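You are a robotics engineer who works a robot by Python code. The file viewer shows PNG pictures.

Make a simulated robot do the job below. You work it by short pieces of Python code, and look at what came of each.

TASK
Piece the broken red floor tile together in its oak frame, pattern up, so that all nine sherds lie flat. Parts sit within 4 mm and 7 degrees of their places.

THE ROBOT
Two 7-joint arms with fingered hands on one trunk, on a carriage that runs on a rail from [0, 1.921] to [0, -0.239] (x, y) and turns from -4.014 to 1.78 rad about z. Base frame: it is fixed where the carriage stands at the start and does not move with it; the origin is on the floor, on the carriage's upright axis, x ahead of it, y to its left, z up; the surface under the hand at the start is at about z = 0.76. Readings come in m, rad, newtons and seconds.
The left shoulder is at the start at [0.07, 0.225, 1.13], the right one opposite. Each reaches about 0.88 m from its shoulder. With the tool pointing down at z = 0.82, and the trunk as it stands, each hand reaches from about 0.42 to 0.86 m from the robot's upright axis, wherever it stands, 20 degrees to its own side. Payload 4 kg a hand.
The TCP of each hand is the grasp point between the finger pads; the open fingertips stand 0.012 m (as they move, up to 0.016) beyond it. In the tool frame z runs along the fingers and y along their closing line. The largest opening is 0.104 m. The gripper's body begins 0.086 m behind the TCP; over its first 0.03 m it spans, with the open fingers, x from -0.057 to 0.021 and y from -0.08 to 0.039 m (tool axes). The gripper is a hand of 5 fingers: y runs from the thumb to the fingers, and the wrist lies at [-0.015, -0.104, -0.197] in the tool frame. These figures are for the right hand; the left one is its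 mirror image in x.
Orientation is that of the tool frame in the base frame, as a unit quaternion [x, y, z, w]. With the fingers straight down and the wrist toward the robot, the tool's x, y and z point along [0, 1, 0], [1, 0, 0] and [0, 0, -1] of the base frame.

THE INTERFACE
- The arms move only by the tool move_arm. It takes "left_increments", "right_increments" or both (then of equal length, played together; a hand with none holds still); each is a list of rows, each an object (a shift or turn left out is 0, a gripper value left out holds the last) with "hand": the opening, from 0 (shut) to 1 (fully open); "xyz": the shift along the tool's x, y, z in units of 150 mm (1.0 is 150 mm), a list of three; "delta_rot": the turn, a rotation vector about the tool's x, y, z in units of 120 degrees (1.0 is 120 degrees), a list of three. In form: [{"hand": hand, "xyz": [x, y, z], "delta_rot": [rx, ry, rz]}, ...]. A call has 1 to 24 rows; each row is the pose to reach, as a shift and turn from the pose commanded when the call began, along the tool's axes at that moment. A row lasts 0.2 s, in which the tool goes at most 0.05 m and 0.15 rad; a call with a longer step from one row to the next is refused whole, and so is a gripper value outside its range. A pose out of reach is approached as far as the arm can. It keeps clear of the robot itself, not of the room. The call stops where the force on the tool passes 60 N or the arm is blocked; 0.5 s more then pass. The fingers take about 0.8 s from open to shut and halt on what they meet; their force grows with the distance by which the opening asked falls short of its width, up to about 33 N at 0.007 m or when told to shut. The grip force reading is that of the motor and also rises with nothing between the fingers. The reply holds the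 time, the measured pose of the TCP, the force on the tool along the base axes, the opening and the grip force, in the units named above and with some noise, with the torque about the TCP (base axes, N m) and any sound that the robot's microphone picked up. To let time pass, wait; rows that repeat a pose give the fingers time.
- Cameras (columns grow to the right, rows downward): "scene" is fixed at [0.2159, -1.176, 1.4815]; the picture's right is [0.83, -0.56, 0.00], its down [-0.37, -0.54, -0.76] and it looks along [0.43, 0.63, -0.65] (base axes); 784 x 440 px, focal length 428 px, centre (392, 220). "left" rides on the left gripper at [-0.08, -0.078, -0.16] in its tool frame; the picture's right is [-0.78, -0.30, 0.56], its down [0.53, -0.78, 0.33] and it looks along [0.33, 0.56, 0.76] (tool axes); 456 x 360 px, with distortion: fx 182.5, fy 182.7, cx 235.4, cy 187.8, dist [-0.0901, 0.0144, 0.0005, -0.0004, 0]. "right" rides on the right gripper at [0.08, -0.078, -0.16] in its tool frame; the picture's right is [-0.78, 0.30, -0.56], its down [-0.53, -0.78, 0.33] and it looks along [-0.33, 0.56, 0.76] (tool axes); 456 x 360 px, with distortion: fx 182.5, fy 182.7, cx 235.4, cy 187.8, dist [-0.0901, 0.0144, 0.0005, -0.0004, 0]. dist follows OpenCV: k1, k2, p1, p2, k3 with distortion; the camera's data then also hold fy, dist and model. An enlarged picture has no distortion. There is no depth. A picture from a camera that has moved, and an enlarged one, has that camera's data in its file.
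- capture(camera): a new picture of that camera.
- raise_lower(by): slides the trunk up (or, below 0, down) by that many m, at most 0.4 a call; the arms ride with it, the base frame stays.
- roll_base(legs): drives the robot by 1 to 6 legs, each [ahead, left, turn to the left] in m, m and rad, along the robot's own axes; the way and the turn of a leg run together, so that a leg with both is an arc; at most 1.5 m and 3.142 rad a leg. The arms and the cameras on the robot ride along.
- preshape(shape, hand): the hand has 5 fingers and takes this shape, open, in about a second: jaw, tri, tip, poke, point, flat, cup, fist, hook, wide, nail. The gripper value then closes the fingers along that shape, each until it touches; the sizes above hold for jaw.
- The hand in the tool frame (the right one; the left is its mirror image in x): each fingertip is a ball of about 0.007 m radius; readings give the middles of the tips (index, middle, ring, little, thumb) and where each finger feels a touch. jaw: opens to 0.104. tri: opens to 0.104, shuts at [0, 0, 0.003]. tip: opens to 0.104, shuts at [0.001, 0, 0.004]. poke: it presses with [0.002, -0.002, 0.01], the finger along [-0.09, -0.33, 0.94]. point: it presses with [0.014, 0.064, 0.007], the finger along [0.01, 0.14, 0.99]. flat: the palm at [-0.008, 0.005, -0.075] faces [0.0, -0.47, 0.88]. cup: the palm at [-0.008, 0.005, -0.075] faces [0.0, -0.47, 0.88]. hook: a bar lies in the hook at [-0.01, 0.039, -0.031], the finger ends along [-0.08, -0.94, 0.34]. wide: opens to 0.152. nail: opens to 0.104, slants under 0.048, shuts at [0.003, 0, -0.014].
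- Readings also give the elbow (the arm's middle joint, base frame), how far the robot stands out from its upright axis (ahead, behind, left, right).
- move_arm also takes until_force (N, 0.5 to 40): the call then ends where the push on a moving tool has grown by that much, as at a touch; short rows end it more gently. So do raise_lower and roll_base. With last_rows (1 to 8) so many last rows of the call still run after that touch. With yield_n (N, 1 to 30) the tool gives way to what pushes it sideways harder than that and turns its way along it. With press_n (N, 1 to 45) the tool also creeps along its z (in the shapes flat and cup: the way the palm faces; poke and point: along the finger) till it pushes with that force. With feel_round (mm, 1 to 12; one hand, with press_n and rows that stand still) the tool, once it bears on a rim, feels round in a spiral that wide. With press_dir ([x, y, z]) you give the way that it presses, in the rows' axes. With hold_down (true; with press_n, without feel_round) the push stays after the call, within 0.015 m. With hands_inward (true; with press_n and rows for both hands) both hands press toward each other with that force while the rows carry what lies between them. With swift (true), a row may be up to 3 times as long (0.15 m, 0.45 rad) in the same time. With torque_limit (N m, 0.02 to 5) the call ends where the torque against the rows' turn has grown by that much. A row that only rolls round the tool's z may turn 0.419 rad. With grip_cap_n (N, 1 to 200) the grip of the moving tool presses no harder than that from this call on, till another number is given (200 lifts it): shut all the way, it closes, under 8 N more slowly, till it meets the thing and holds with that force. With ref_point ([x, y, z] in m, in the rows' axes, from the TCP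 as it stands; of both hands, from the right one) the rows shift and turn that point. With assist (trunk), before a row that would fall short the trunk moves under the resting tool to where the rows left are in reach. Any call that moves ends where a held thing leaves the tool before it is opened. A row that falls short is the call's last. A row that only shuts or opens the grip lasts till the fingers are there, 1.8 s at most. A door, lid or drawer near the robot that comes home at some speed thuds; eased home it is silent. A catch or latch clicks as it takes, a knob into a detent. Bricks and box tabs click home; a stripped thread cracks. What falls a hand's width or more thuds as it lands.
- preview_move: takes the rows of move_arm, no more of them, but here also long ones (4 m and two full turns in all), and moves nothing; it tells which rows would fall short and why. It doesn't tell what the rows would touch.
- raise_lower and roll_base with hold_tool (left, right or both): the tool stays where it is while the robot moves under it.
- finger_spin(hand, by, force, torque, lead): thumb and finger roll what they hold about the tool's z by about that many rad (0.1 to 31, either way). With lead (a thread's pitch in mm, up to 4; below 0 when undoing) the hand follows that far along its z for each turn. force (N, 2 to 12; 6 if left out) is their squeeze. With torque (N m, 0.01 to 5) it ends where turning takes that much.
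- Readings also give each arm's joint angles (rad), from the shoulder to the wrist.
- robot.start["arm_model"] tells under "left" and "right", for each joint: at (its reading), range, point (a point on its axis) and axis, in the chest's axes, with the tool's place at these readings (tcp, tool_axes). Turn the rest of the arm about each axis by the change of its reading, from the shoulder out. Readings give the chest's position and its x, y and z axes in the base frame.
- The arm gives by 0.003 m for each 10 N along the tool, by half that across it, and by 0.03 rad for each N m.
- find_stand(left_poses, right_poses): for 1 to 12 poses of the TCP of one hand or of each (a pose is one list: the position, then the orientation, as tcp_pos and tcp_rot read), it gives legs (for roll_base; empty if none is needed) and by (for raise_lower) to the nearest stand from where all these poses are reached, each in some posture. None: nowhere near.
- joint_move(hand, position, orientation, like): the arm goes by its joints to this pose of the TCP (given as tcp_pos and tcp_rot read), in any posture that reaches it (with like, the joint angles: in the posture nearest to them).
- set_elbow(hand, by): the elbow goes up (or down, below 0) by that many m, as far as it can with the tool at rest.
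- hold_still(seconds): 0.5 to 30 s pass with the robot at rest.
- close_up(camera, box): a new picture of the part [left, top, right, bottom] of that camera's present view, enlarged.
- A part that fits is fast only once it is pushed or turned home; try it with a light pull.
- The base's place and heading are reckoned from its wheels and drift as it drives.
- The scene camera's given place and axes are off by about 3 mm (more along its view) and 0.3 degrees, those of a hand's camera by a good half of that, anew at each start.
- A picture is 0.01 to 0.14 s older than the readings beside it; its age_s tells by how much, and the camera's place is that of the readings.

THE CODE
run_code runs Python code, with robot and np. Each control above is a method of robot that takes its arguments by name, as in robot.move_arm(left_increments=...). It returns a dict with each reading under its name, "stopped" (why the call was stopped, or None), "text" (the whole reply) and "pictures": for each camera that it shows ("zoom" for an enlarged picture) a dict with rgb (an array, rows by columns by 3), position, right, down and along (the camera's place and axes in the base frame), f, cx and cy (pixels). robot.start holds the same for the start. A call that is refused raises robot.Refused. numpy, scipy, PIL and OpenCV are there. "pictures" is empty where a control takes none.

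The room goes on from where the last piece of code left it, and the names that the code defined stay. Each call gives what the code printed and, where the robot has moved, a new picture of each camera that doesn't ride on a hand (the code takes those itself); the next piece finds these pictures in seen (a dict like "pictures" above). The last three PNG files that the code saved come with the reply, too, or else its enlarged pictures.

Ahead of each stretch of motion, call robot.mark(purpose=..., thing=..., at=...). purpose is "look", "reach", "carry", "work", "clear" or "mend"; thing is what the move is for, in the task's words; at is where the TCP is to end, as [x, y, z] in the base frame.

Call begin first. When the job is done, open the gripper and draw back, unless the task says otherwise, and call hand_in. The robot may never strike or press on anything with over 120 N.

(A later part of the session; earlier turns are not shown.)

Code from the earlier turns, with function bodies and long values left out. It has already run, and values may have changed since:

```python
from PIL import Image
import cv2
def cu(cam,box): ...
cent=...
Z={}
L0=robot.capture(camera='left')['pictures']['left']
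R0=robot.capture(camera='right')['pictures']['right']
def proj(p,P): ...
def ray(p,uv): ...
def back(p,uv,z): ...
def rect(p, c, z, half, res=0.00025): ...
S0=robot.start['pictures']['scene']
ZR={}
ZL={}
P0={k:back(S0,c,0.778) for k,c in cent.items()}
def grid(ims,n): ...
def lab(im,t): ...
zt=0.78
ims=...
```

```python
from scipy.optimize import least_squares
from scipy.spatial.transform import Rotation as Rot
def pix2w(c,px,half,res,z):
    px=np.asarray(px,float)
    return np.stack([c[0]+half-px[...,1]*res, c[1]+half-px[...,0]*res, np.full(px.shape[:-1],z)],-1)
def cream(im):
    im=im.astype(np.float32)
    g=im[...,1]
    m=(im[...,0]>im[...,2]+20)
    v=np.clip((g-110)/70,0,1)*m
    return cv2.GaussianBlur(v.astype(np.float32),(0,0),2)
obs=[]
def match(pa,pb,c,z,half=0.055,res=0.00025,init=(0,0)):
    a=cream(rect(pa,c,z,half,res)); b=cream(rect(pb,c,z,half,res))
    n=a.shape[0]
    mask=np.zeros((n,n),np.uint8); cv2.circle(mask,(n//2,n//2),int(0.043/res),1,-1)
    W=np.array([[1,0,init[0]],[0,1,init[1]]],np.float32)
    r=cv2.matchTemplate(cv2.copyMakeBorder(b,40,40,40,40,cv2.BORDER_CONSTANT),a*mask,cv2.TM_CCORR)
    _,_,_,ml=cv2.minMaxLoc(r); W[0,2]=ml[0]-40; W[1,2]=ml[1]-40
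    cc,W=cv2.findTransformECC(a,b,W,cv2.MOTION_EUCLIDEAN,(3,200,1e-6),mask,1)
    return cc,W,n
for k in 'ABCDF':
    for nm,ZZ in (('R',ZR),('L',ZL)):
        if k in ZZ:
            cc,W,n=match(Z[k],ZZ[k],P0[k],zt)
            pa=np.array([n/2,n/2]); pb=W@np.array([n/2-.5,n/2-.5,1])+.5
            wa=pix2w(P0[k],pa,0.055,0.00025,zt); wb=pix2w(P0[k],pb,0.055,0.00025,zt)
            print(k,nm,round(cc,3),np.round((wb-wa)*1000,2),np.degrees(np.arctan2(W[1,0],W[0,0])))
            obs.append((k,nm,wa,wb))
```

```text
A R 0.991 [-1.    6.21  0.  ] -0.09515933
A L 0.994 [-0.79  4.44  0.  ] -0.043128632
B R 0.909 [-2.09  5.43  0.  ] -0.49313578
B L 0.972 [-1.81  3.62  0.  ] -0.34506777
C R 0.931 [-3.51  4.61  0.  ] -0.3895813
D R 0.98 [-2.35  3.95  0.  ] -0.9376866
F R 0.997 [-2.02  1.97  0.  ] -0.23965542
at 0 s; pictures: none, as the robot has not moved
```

```python
def corr(p,e):
    # e: translation (cam axes) and rotation (cam axes)
    q=dict(p); R=np.stack([p['right'],p['down'],p['along']],1)
    U,_,Vt=np.linalg.svd(R); R=U@Vt
    q['position']=np.array(p['position'])+R@e[:3]
    R2=R@Rot.from_rotvec(e[3:]).as_matrix()
    q['right'],q['down'],q['along']=R2[:,0],R2[:,1],R2[:,2]
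    return q
def res1(x):
    es,er,el,z=x[:6],x[6:12],x[12:18],x[18]
    out=[]
    for k,nm,wa,wb in obs:
        if k=='B' and nm=='R': w=0.5
        else: w=1
        pb=(ZR if nm=='R' else ZL)[k]
        a=back(corr(Z[k],es),proj(Z[k],wa),z); b=back(corr(pb,er if nm=='R' else el),proj(pb,wb),z)
        out+=list((a-b)[:2]/0.0003*w)
    out+=list(es/np.array([.002,.002,.004,.0035,.0035,.0035]))
    for e in (er,el): out+=list(e/np.array([.0012,.0012,.002,.004,.004,.004]))
    return np.array(out)
x0=np.zeros(19);x0[18]=0.78
s=least_squares(res1,x0,x_scale=1e-3)
print(np.round(s.x*1000,2)); print(np.round(s.fun,2))
cov=np.linalg.inv(s.jac.T@s.jac); print(np.sqrt(np.diag(cov))*1000)
ES,ER,EL,ZT=s.x[:6],s.x[6:12],s.x[12:18],s.x[18]
for k in cent:
    print(k, np.round((back(corr(Z[k],ES),proj(Z[k],[*P0[k][:2],0.78]),ZT)-[*P0[k][:2],0.78])*1000,1))
```

```text
[-1.5900e+00 -1.9000e-01 -3.5800e+00  1.1800e+00 -1.8100e+00 -1.7500e+00
  3.3000e-01 -3.6000e-01  1.1400e+00 -8.8000e-01 -5.4000e-01  4.0000e-01
  1.1000e-01  1.2000e-01  5.5000e-01 -2.2700e+00  1.5000e-01 -1.2700e+00
  7.8022e+02]
[-0.42  0.29 -0.31  0.09  0.6  -0.67  0.31 -0.08  0.26  0.45 -0.03 -0.77
  0.02  0.31 -0.79 -0.09 -0.89  0.34 -0.52 -0.5   0.28 -0.3   0.57 -0.22
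 -0.13  0.1   0.09  0.1   0.27 -0.57  0.04 -0.32]
[1.72999799 1.7038036  3.19967276 1.18300286 1.80795231 1.8370318
 1.10672119 1.06050118 1.50236382 2.11735712 2.53258162 1.5665057
 1.14493775 1.10912361 1.57442642 2.95029003 3.40999084 2.53268015
 2.08363776]
A [-1.7  5.3  0.2]
B [-2.1  4.3  0.2]
C [-3.1  4.1  0.2]
D [-2.4  3.4  0.2]
E [-0.5  3.   0.2]
F [-2.2  2.3  0.2]
G [-1.4  2.3  0.2]
H [-2.   1.6  0.2]
I [-1.6  1.   0.2]
at 0 s; pictures: none, as the robot has not moved
```

```python
ZT=0.780
ZS={k:corr(Z[k],ES) for k in Z}
ZRc={k:corr(ZR[k],ER) for k in ZR}
ZLc={k:corr(ZL[k],EL) for k in ZL}
# hand-picked vertices (px in the 500 px tiles at 0.2 mm)
V={'A':[(18,241),(165,20),(205,80),(318,155),(364,215),(358,285),(310,342),(286,412)],
'B':[(33,246),(212,55),(283,97),(322,145),(390,165),(430,218),(374,292),(278,332),(210,408)],
'C':[(188,65),(390,140),(312,383),(255,388),(170,357),(100,358),(40,350),(95,262),(120,170)],
'D':[(92,95),(180,120),(278,113),(376,143),(378,360),(272,365),(180,325),(90,330),(113,265),(93,212),(105,155)],
'E':[(74,252),(100,190),(163,135),(200,70),(258,26),(283,100),(358,188),(392,265),(377,338),(315,390),(279,458)],
'F':[(138,71),(240,128),(333,155),(426,208),(388,252),(380,315),(320,418),(250,362),(158,340),(72,272)],
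'G':[(98,62),(195,86),(282,143),(388,165),(372,215),(385,275),(355,330),(337,392),(250,350),(155,340),(69,297),(88,240),(84,190),(105,130)],
'H':[(101,192),(165,162),(207,108),(268,87),(405,117),(348,203),(338,298),(290,370),(220,380),(145,360),(63,367)],
'I':[(60,124),(170,115),(270,144),(373,139),(405,200),(410,260),(452,318),(175,383),(140,315),(135,242),(95,185)]}
POLY={}
for k in V:
    w=pix2w(P0[k],V[k],0.05,0.0002,0.78)
    POLY[k]=back(ZS[k],proj(Z[k],w),ZT)[:,:2]
def w2pix(c,P,half,res):
    P=np.asarray(P); return np.stack([(c[1]+half-P[...,1])/res,(c[0]+half-P[...,0])/res],-1)
def drawpoly(im,c,P,half,res,col=(0,255,0),num=False):
    px=w2pix(c,P,half,res)-0.5
    cv2.polylines(im,[np.round(px*16).astype(np.int32)],True,col,1,cv2.LINE_AA,4)
    if num:
        for i,q in enumerate(px): cv2.putText(im,str(i),(int(q[0])+3,int(q[1])-3),cv2.FONT_HERSHEY_SIMPLEX,0.5,(0,255,255),1)
    return im
CEN={k:POLY[k].mean(0) for k in POLY}
def show(k,p,t=''):
    im=rect(p,CEN[k],ZT,0.05,0.000125)
    im=(255*(im/255.)**0.7).astype(np.uint8)
    return lab(drawpoly(im,CEN[k],POLY[k],0.05,0.000125,num=True),k+t)
Image.fromarray(grid([show('A',ZLc['A']),show('B',ZLc['B']),show('C',ZRc['C']),show('D',ZRc['D'])],2)).save('a.png')
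Image.fromarray(grid([show(k,ZS[k]) for k in 'EGHI'],2)).save('b.png')
Image.fromarray(grid([show('F',ZS['F']),show('F',ZRc['F']),show('A',ZRc['A']),show('B',ZRc['B'])],2)).save('c.png')
```

```text
at 0 s; pictures: a.png, b.png, c.png
```

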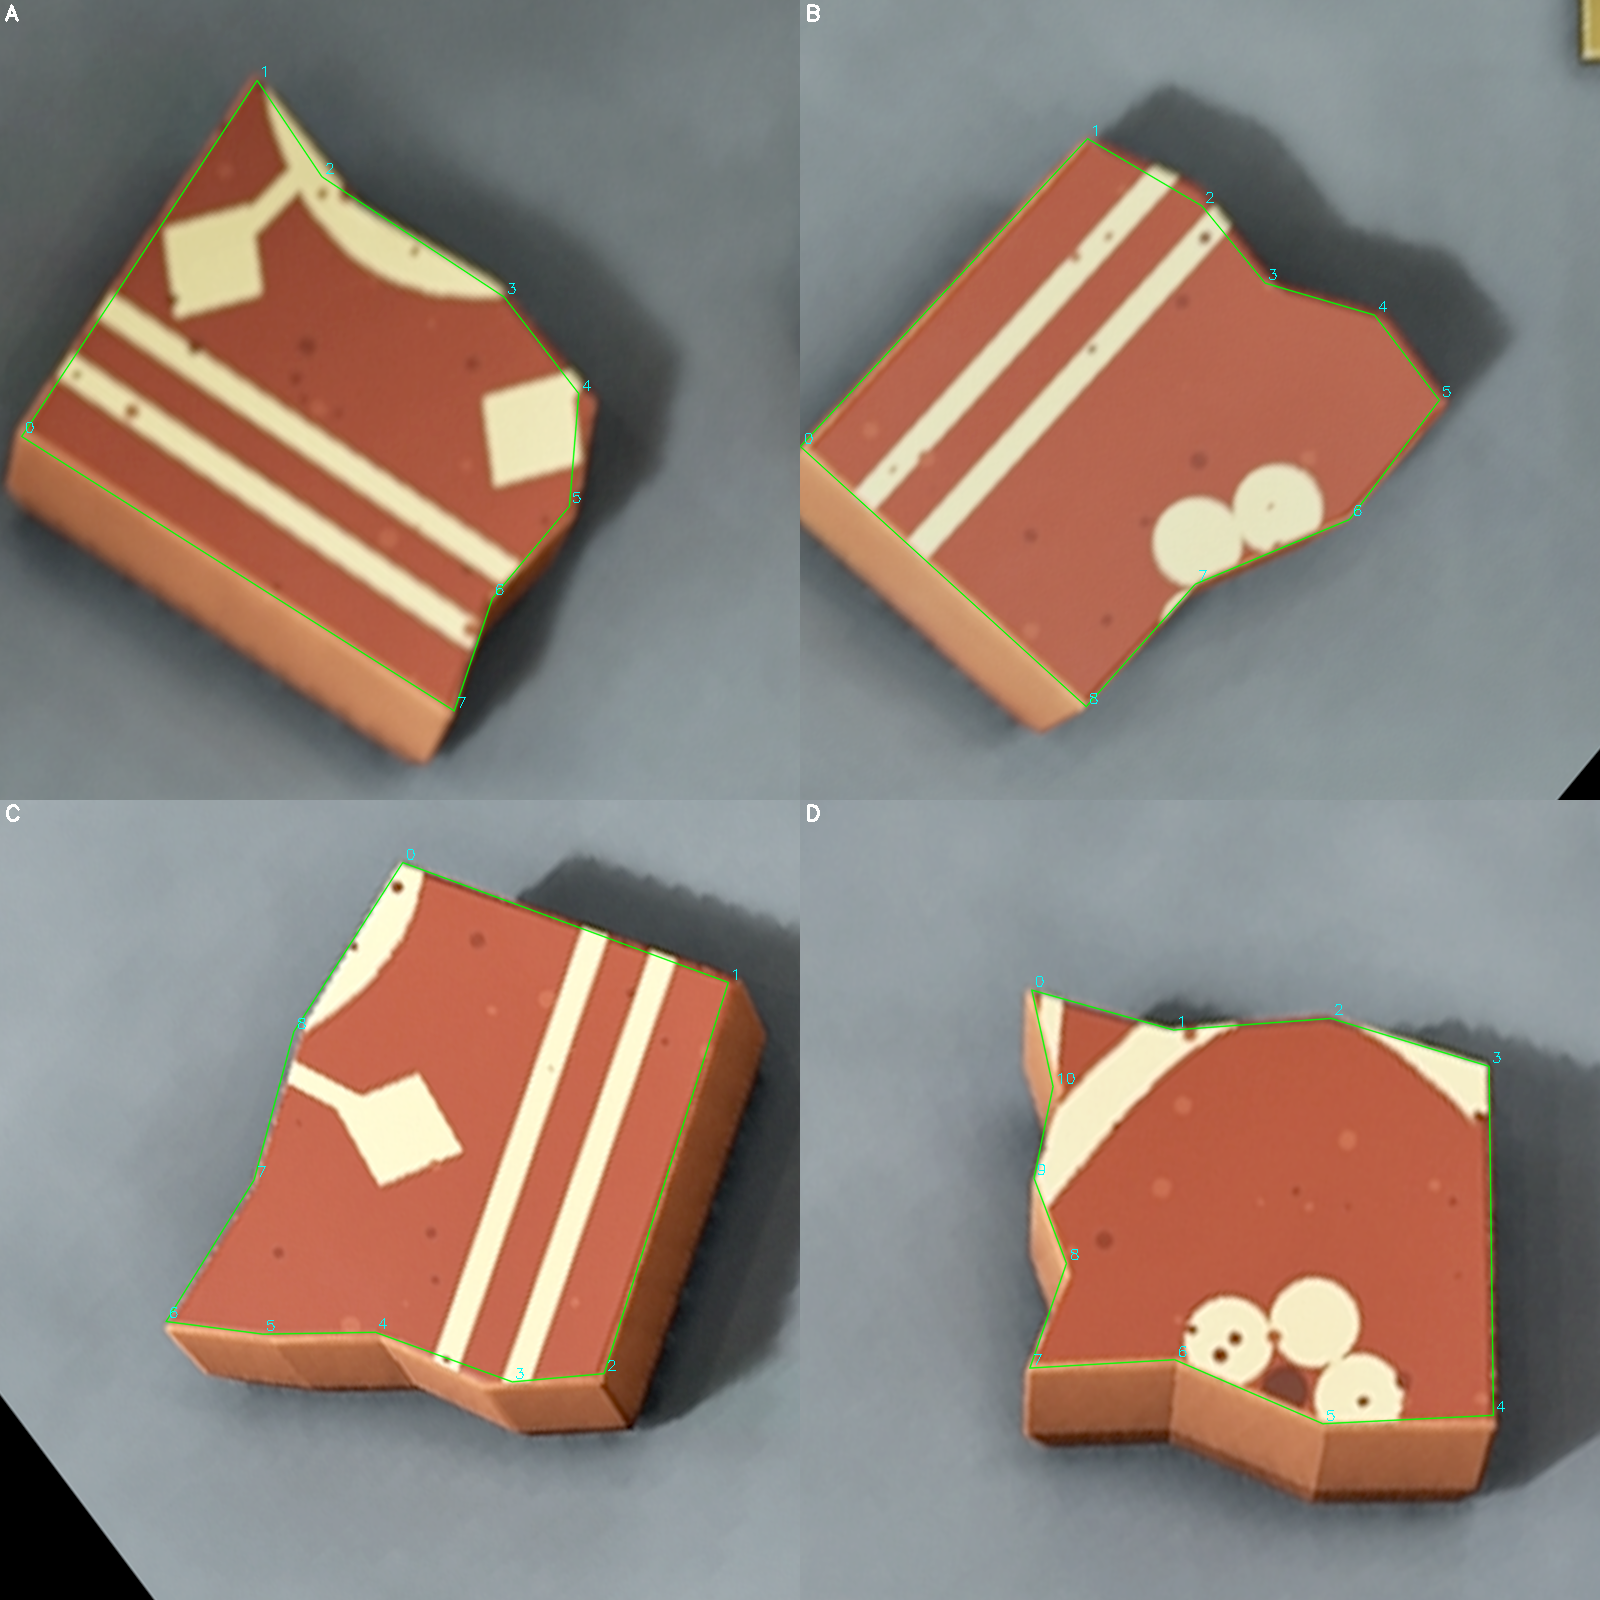

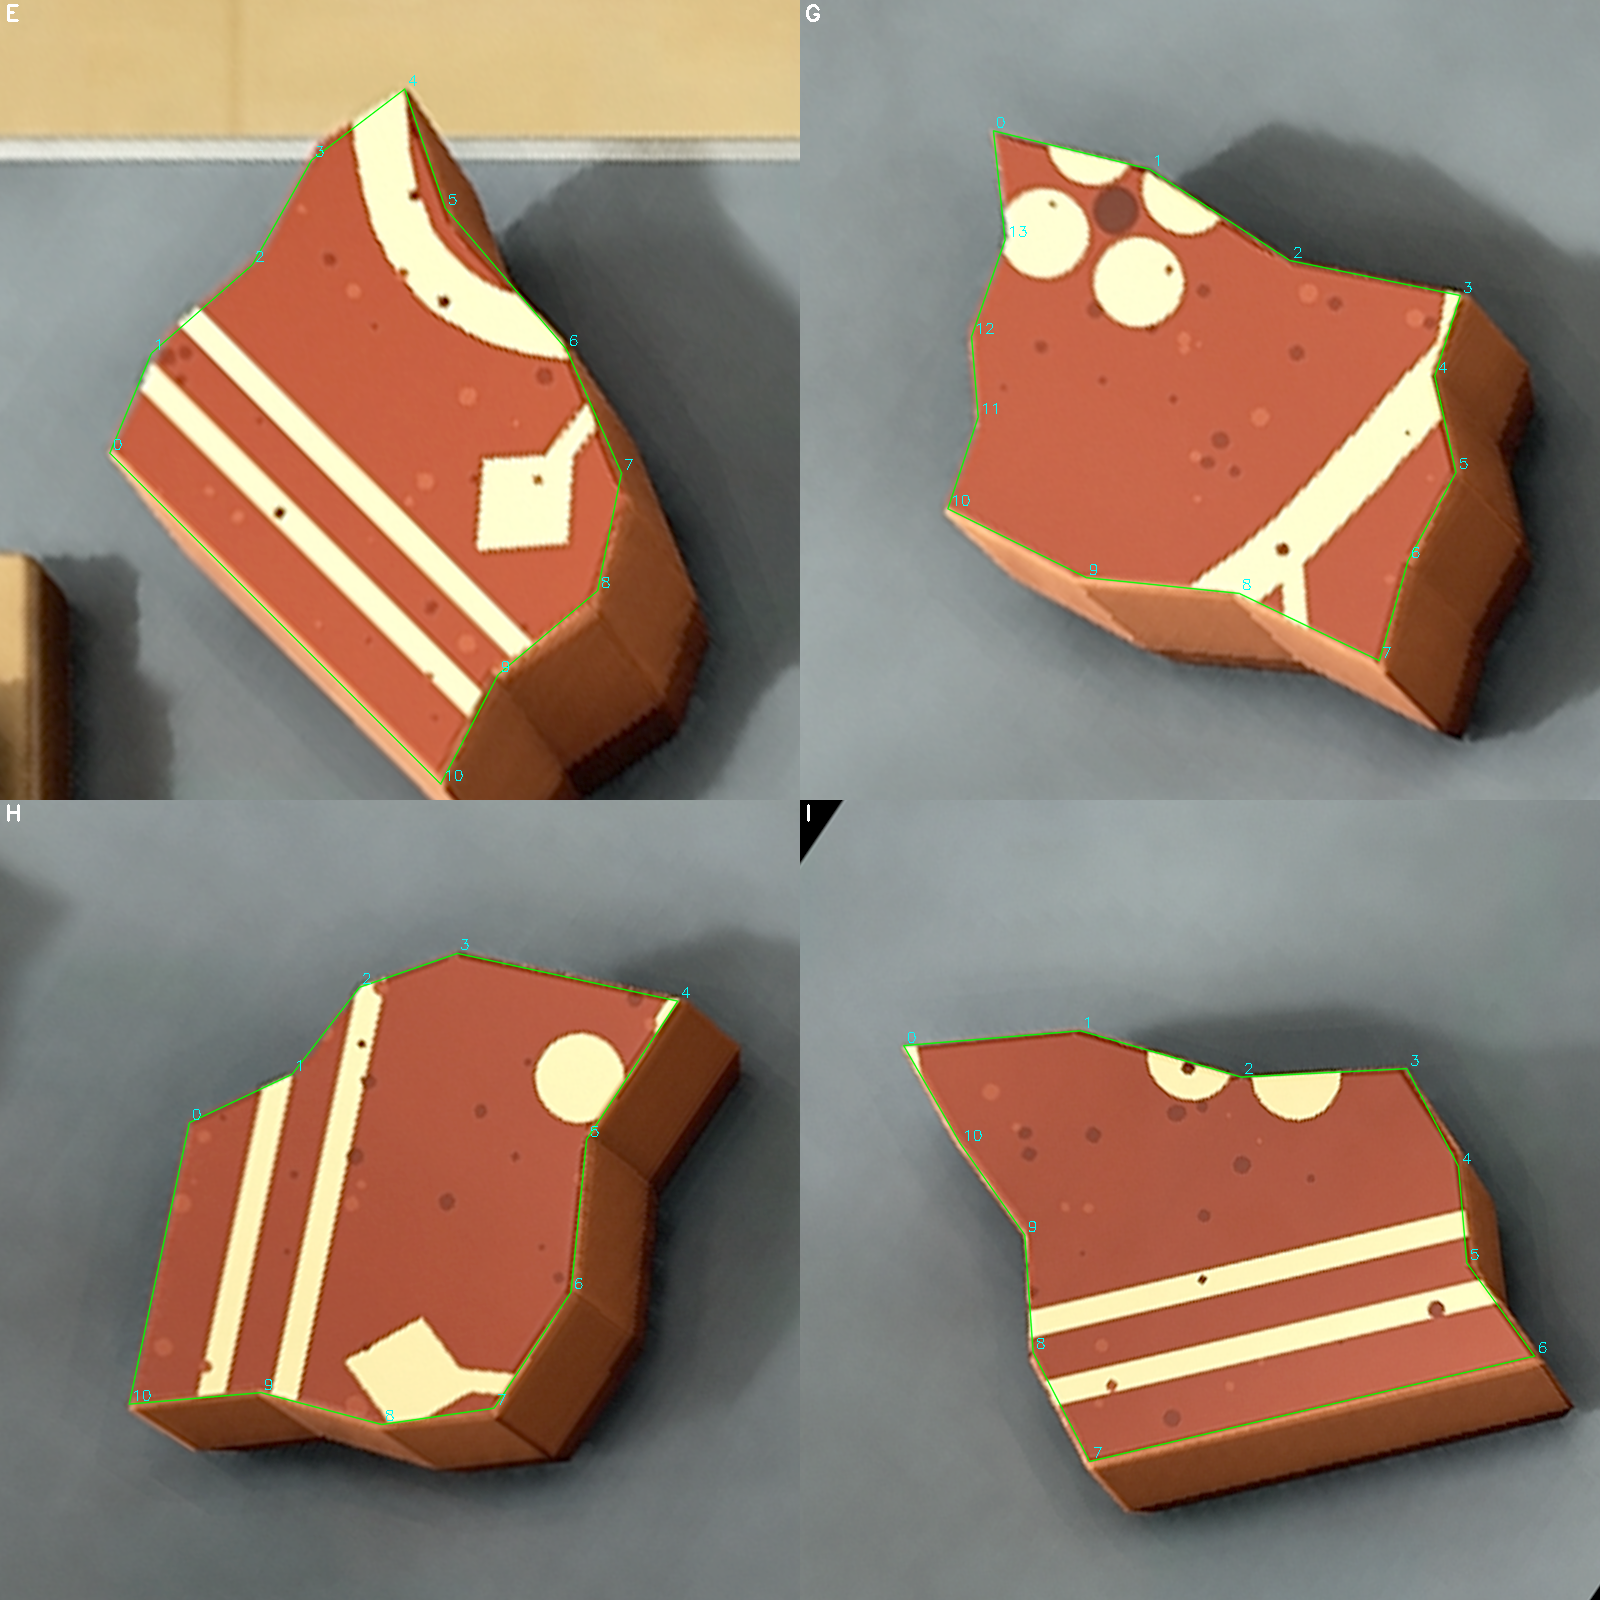

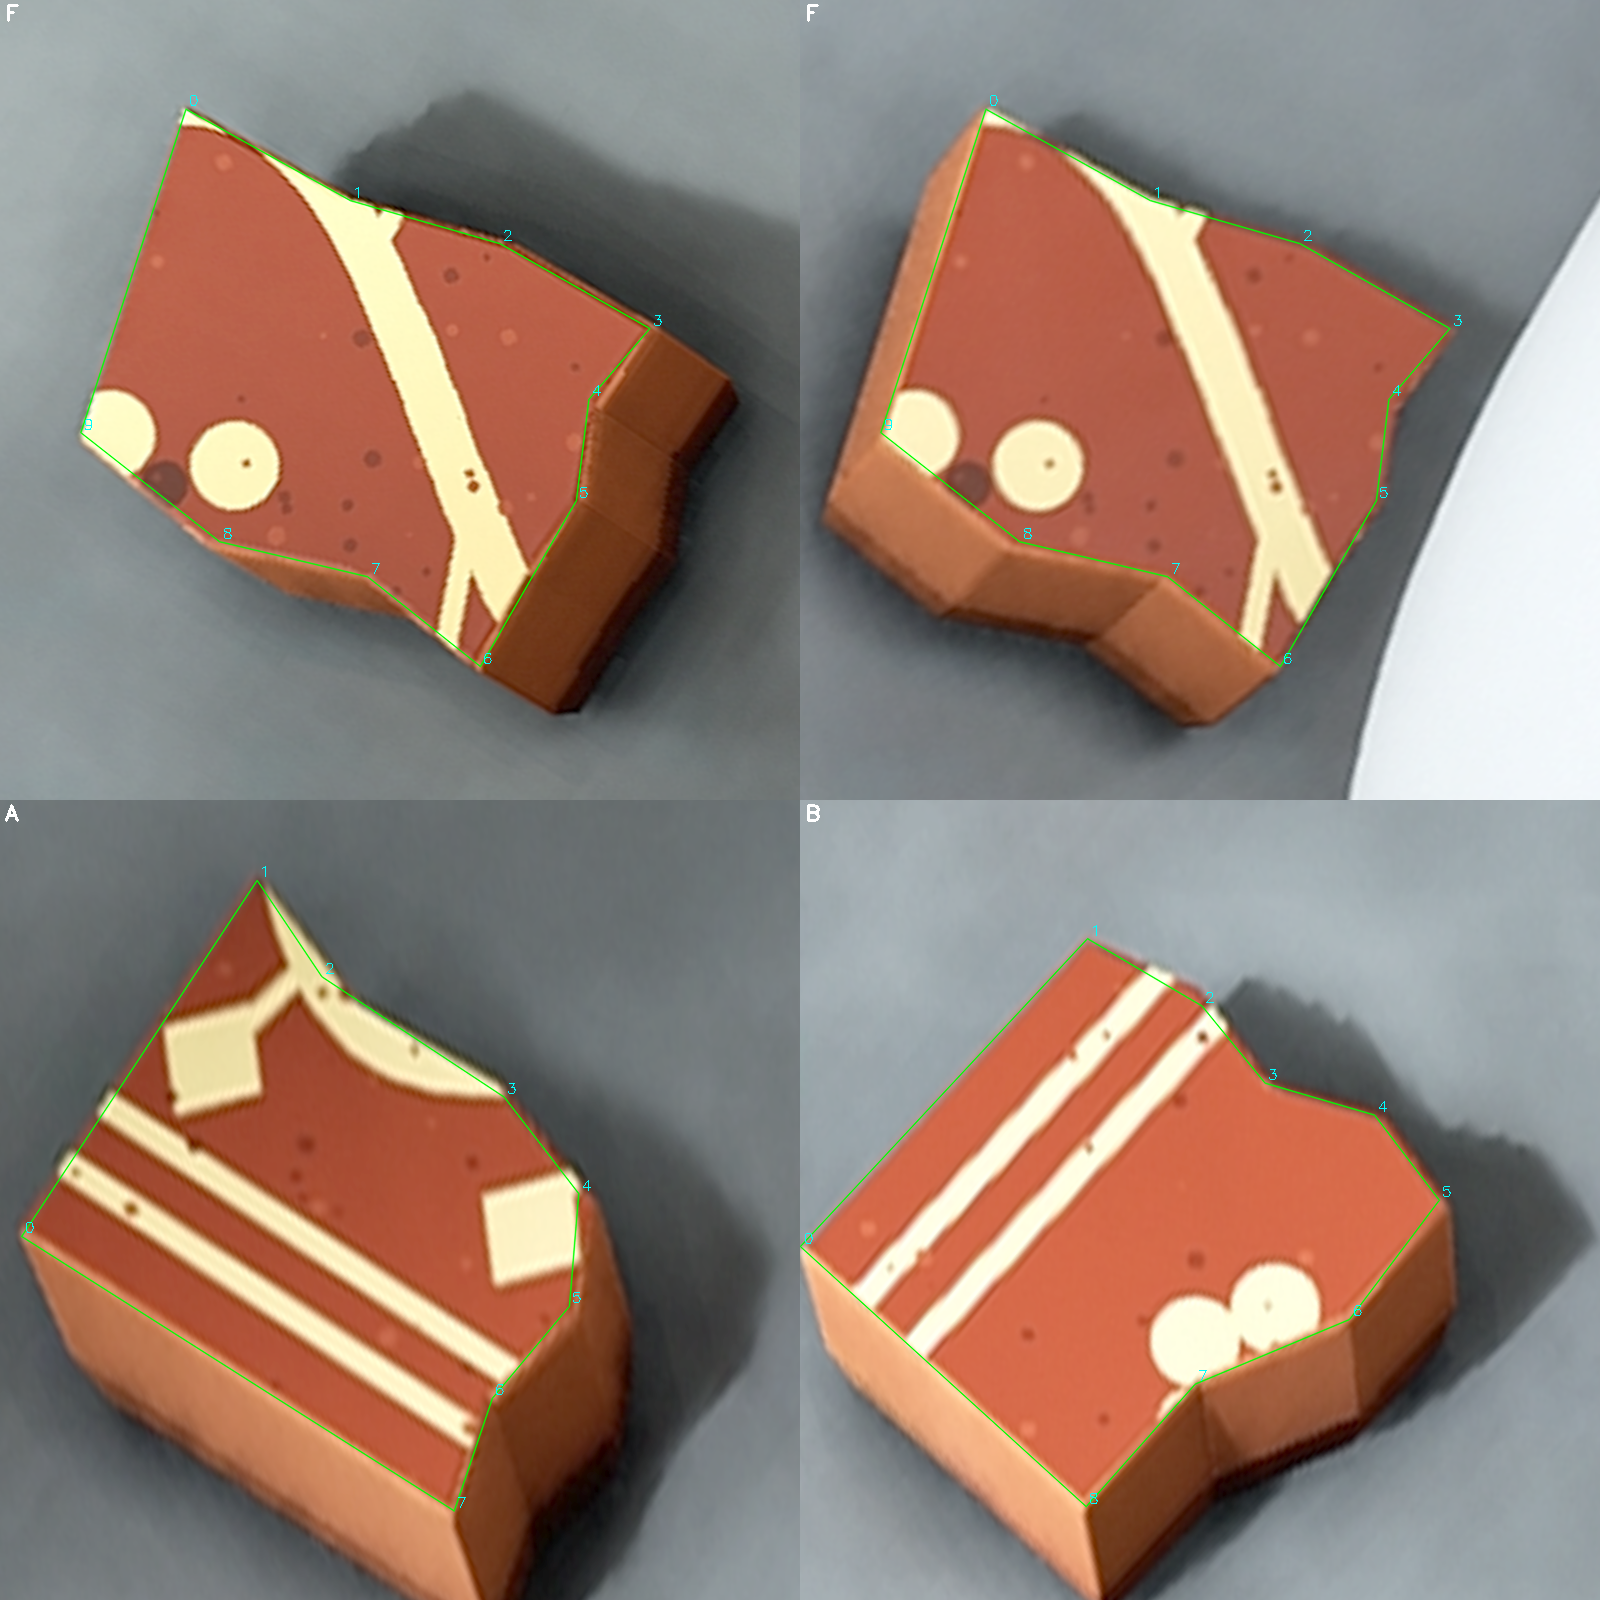

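```python
V2={'A':[(17,434),(257,70),(345,187),(500,287),(597,402),(573,514),(495,597),(455,712)],
'B':[(2,447),(288,137),(395,185),(468,280),(576,314),(645,402),(552,520),(398,585),(288,707)],
'C':[(402,62),(735,178),(607,577),(512,584),(380,535),(270,540),(166,523),(256,380),(296,230)],
'D':[(232,190),(370,226),(532,217),(692,265),(694,618),(523,625),(378,561),(230,568),(270,472),(234,378),(255,288)],
'E':[(108,453),(152,350),(255,262),(318,140),(405,87),(450,215),(570,350),(622,480),(600,592),(500,674),(442,783)],
'F':[(186,108),(352,198),(503,240),(654,327),(597,405),(580,502),(482,668),(370,578),(215,542),(80,433)],
'G':[(194,130),(350,168),(490,260),(662,294),(637,376),(657,470),(610,560),(580,662),(440,594),(285,578),(145,511),(177,418),(171,335),(205,240)],
'H':[(188,322),(292,274),(360,186),(457,152),(680,199),(588,339),(573,493),(497,610),(382,625),(262,594),(129,606)],
'I':[(102,246),(280,229),(442,276),(608,268),(660,366),(668,462),(738,557),(289,663),(231,555),(224,435),(160,345)]}
for k in V2: POLY[k]=pix2w(CEN[k],V2[k],0.05,0.000125,ZT)[:,:2]
sides={'A':[[1,2,3,4],[4,5,6,7]],'B':[[1,2,3,4,5],[5,6,7,8]],'C':[[2,3,4,5,6],[6,7,8,0]],'D':[[0,1,2,3],[4,5,6,7],[7,8,9,10,0]],
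'E':[[0,1,2,3,4],[4,5,6,7],[7,8,9,10]],'F':[[0,1,2,3],[3,4,5,6],[6,7,8,9]],'G':[[0,1,2,3],[3,4,5,6,7],[7,8,9,10],[10,11,12,13,0]],
'H':[[4,5,6,7],[7,8,9,10]],'I':[[0,1,2,3],[3,4,5,6],[7,8,9,10,0]]}
def rigid(a,b):
    ca,cb=a.mean(0),b.mean(0); A=a-ca;B=b-cb
    th=np.arctan2((A[:,0]*B[:,1]-A[:,1]*B[:,0]).sum(),(A*B).sum())
    R=R2(th); return th,cb-R@ca,np.sqrt((((A@R.T)-B)**2).sum(1).mean())
def R2(t): return np.array([[np.cos(t),-np.sin(t)],[np.sin(t),np.cos(t)]])
for k in sides:
    for s_ in sides[k]:
        c=[]
        for j in sides:
            if j==k: continue
            for t in sides[j]:
                if len(t)==len(s_):
                    c.append((round(rigid(POLY[k][s_],POLY[j][t[::-1]])[2]*1000,2),j,t))
        print(k,s_,sorted(c)[:3])
imf=rect(ZS['fr'],(0.75,-0.565),0.78,0.13,0.0002)
Image.fromarray(imf).save('fr.png')
```

```text
A [1, 2, 3, 4] [(np.float64(1.29), 'E', [4, 5, 6, 7]), (np.float64(1.39), 'D', [0, 1, 2, 3]), (np.float64(1.47), 'G', [7, 8, 9, 10])]
A [4, 5, 6, 7] [(np.float64(1.4), 'I', [3, 4, 5, 6]), (np.float64(1.67), 'H', [7, 8, 9, 10]), (np.float64(1.84), 'E', [7, 8, 9, 10])]
B [1, 2, 3, 4, 5] [(np.float64(3.04), 'G', [10, 11, 12, 13, 0]), (np.float64(3.12), 'D', [7, 8, 9, 10, 0]), (np.float64(3.3), 'C', [2, 3, 4, 5, 6])]
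B [5, 6, 7, 8] [(np.float64(0.57), 'D', [4, 5, 6, 7]), (np.float64(1.55), 'G', [0, 1, 2, 3]), (np.float64(1.79), 'I', [0, 1, 2, 3])]
C [2, 3, 4, 5, 6] [(np.float64(3.02), 'I', [7, 8, 9, 10, 0]), (np.float64(3.3), 'B', [1, 2, 3, 4, 5]), (np.float64(3.3), 'E', [0, 1, 2, 3, 4])]
C [6, 7, 8, 0] [(np.float64(0.59), 'F', [0, 1, 2, 3]), (np.float64(2.53), 'A', [1, 2, 3, 4]), (np.float64(2.7), 'G', [7, 8, 9, 10])]
D [0, 1, 2, 3] [(np.float64(0.86), 'G', [7, 8, 9, 10]), (np.float64(1.06), 'H', [4, 5, 6, 7]), (np.float64(1.39), 'A', [1, 2, 3, 4])]
D [4, 5, 6, 7] [(np.float64(0.57), 'B', [5, 6, 7, 8]), (np.float64(1.46), 'G', [0, 1, 2, 3]), (np.float64(2.2), 'I', [0, 1, 2, 3])]
D [7, 8, 9, 10, 0] [(np.float64(2.99), 'G', [3, 4, 5, 6, 7]), (np.float64(3.12), 'B', [1, 2, 3, 4, 5]), (np.float64(3.34), 'G', [10, 11, 12, 13, 0])]
E [0, 1, 2, 3, 4] [(np.float64(3.3), 'C', [2, 3, 4, 5, 6]), (np.float64(3.53), 'I', [7, 8, 9, 10, 0]), (np.float64(4.29), 'B', [1, 2, 3, 4, 5])]
E [4, 5, 6, 7] [(np.float64(1.23), 'G', [7, 8, 9, 10]), (np.float64(1.29), 'A', [1, 2, 3, 4]), (np.float64(1.43), 'D', [0, 1, 2, 3])]
E [7, 8, 9, 10] [(np.float64(1.79), 'H', [7, 8, 9, 10]), (np.float64(1.84), 'A', [4, 5, 6, 7]), (np.float64(2.28), 'I', [3, 4, 5, 6])]
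F [0, 1, 2, 3] [(np.float64(0.59), 'C', [6, 7, 8, 0]), (np.float64(2.24), 'A', [1, 2, 3, 4]), (np.float64(2.32), 'D', [0, 1, 2, 3])]
F [3, 4, 5, 6] [(np.float64(4.47), 'H', [4, 5, 6, 7]), (np.float64(4.56), 'H', [7, 8, 9, 10]), (np.float64(4.75), 'A', [4, 5, 6, 7])]
F [6, 7, 8, 9] [(np.float64(0.74), 'H', [4, 5, 6, 7]), (np.float64(1.06), 'G', [7, 8, 9, 10]), (np.float64(1.71), 'E', [4, 5, 6, 7])]
G [0, 1, 2, 3] [(np.float64(0.48), 'I', [0, 1, 2, 3]), (np.float64(1.46), 'D', [4, 5, 6, 7]), (np.float64(1.55), 'B', [5, 6, 7, 8])]
G [3, 4, 5, 6, 7] [(np.float64(2.99), 'D', [7, 8, 9, 10, 0]), (np.float64(3.51), 'B', [1, 2, 3, 4, 5]), (np.float64(3.7), 'I', [7, 8, 9, 10, 0])]
G [7, 8, 9, 10] [(np.float64(0.86), 'D', [0, 1, 2, 3]), (np.float64(1.06), 'F', [6, 7, 8, 9]), (np.float64(1.17), 'H', [4, 5, 6, 7])]
G [10, 11, 12, 13, 0] [(np.float64(3.04), 'B', [1, 2, 3, 4, 5]), (np.float64(3.34), 'D', [7, 8, 9, 10, 0]), (np.float64(3.69), 'C', [2, 3, 4, 5, 6])]
H [4, 5, 6, 7] [(np.float64(0.74), 'F', [6, 7, 8, 9]), (np.float64(1.06), 'D', [0, 1, 2, 3]), (np.float64(1.17), 'G', [7, 8, 9, 10])]
H [7, 8, 9, 10] [(np.float64(1.67), 'A', [4, 5, 6, 7]), (np.float64(1.79), 'E', [7, 8, 9, 10]), (np.float64(2.74), 'I', [3, 4, 5, 6])]
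I [0, 1, 2, 3] [(np.float64(0.48), 'G', [0, 1, 2, 3]), (np.float64(1.79), 'B', [5, 6, 7, 8]), (np.float64(2.2), 'D', [4, 5, 6, 7])]
I [3, 4, 5, 6] [(np.float64(1.4), 'A', [4, 5, 6, 7]), (np.float64(2.28), 'E', [7, 8, 9, 10]), (np.float64(2.74), 'H', [7, 8, 9, 10])]
I [7, 8, 9, 10, 0] [(np.float64(3.02), 'C', [2, 3, 4, 5, 6]), (np.float64(3.3), 'B', [1, 2, 3, 4, 5]), (np.float64(3.53), 'E', [0, 1, 2, 3, 4])]
at 0 s; pictures: fr.png
```

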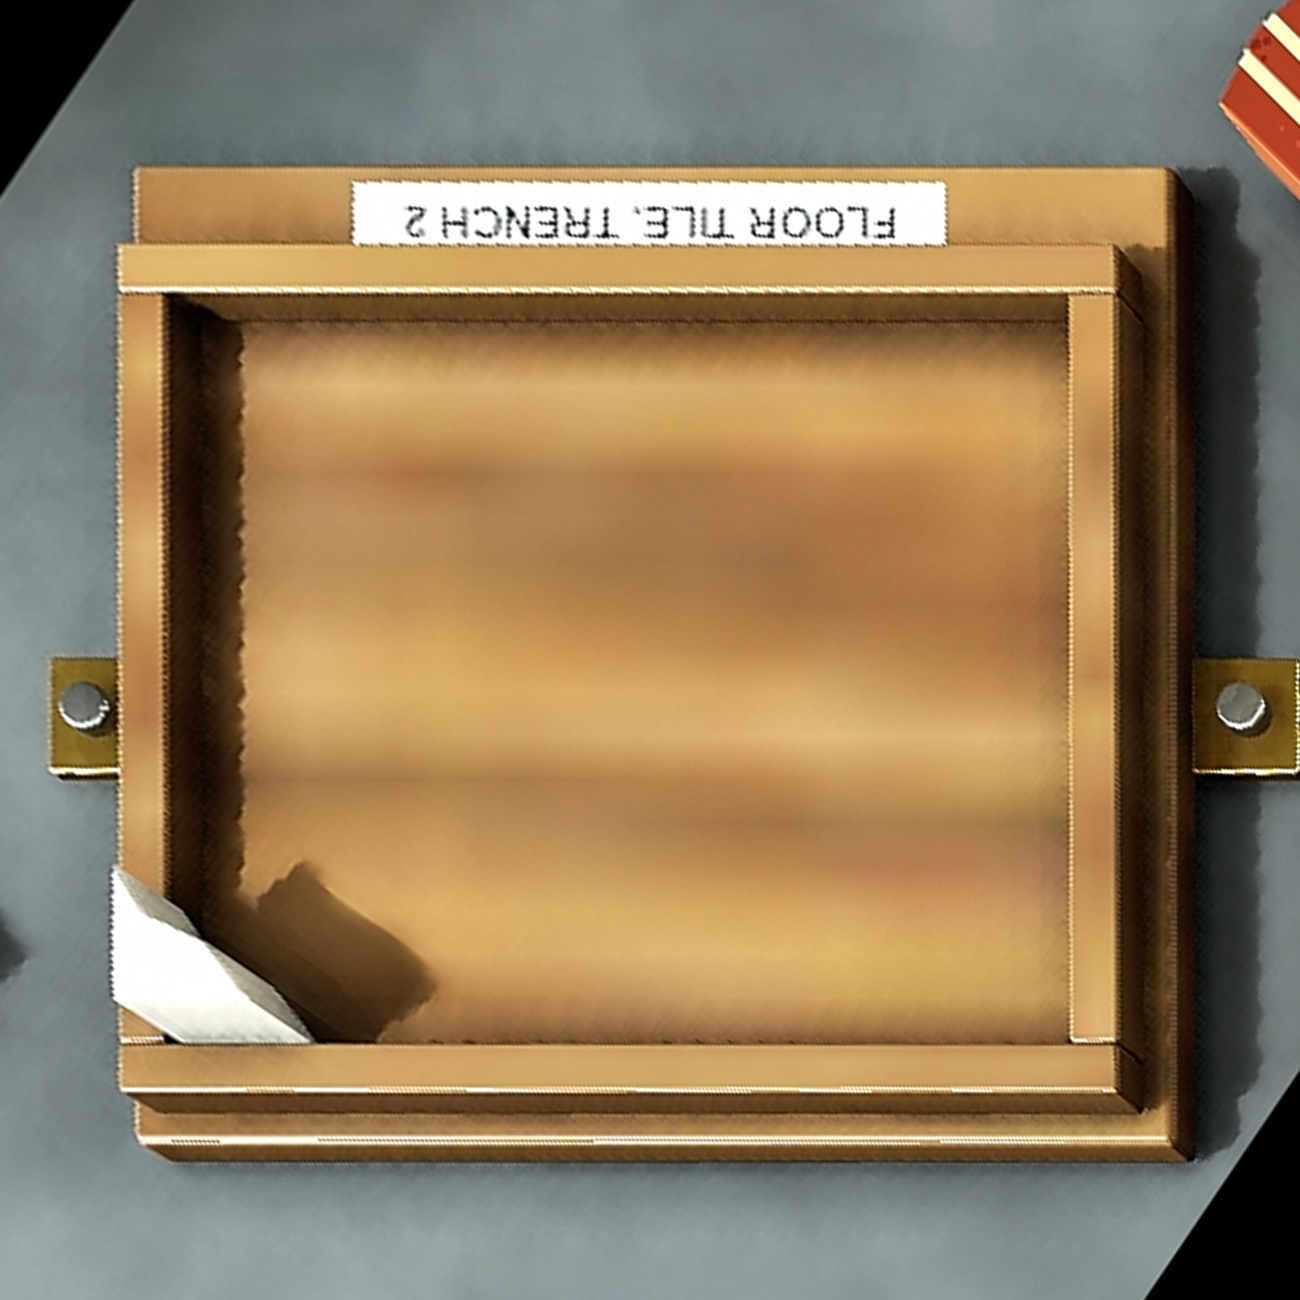

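```python
cF=(0.75,-0.565)
ims=[lab(rect(p,cF,0.776,0.125,0.00025),t) for p,t in ((ZS['fr'],'S'),(ZRc['fr'],'R'),(ZLc['fr'],'L'))]
Image.fromarray(np.hstack(ims[:2])).save('a.png'); Image.fromarray(ims[2]).save('b.png')
cP=(0.69,-0.485)
ims=[lab(rect(p,cP,0.788,0.04,0.000125),t) for p,t in ((ZS['w'],'S'),(ZRc['D'],'R'),(ZLc['fr'],'L'))]
Image.fromarray(np.hstack(ims)).save('c.png')
```

```text
at 0 s; pictures: a.png, b.png, c.png
```

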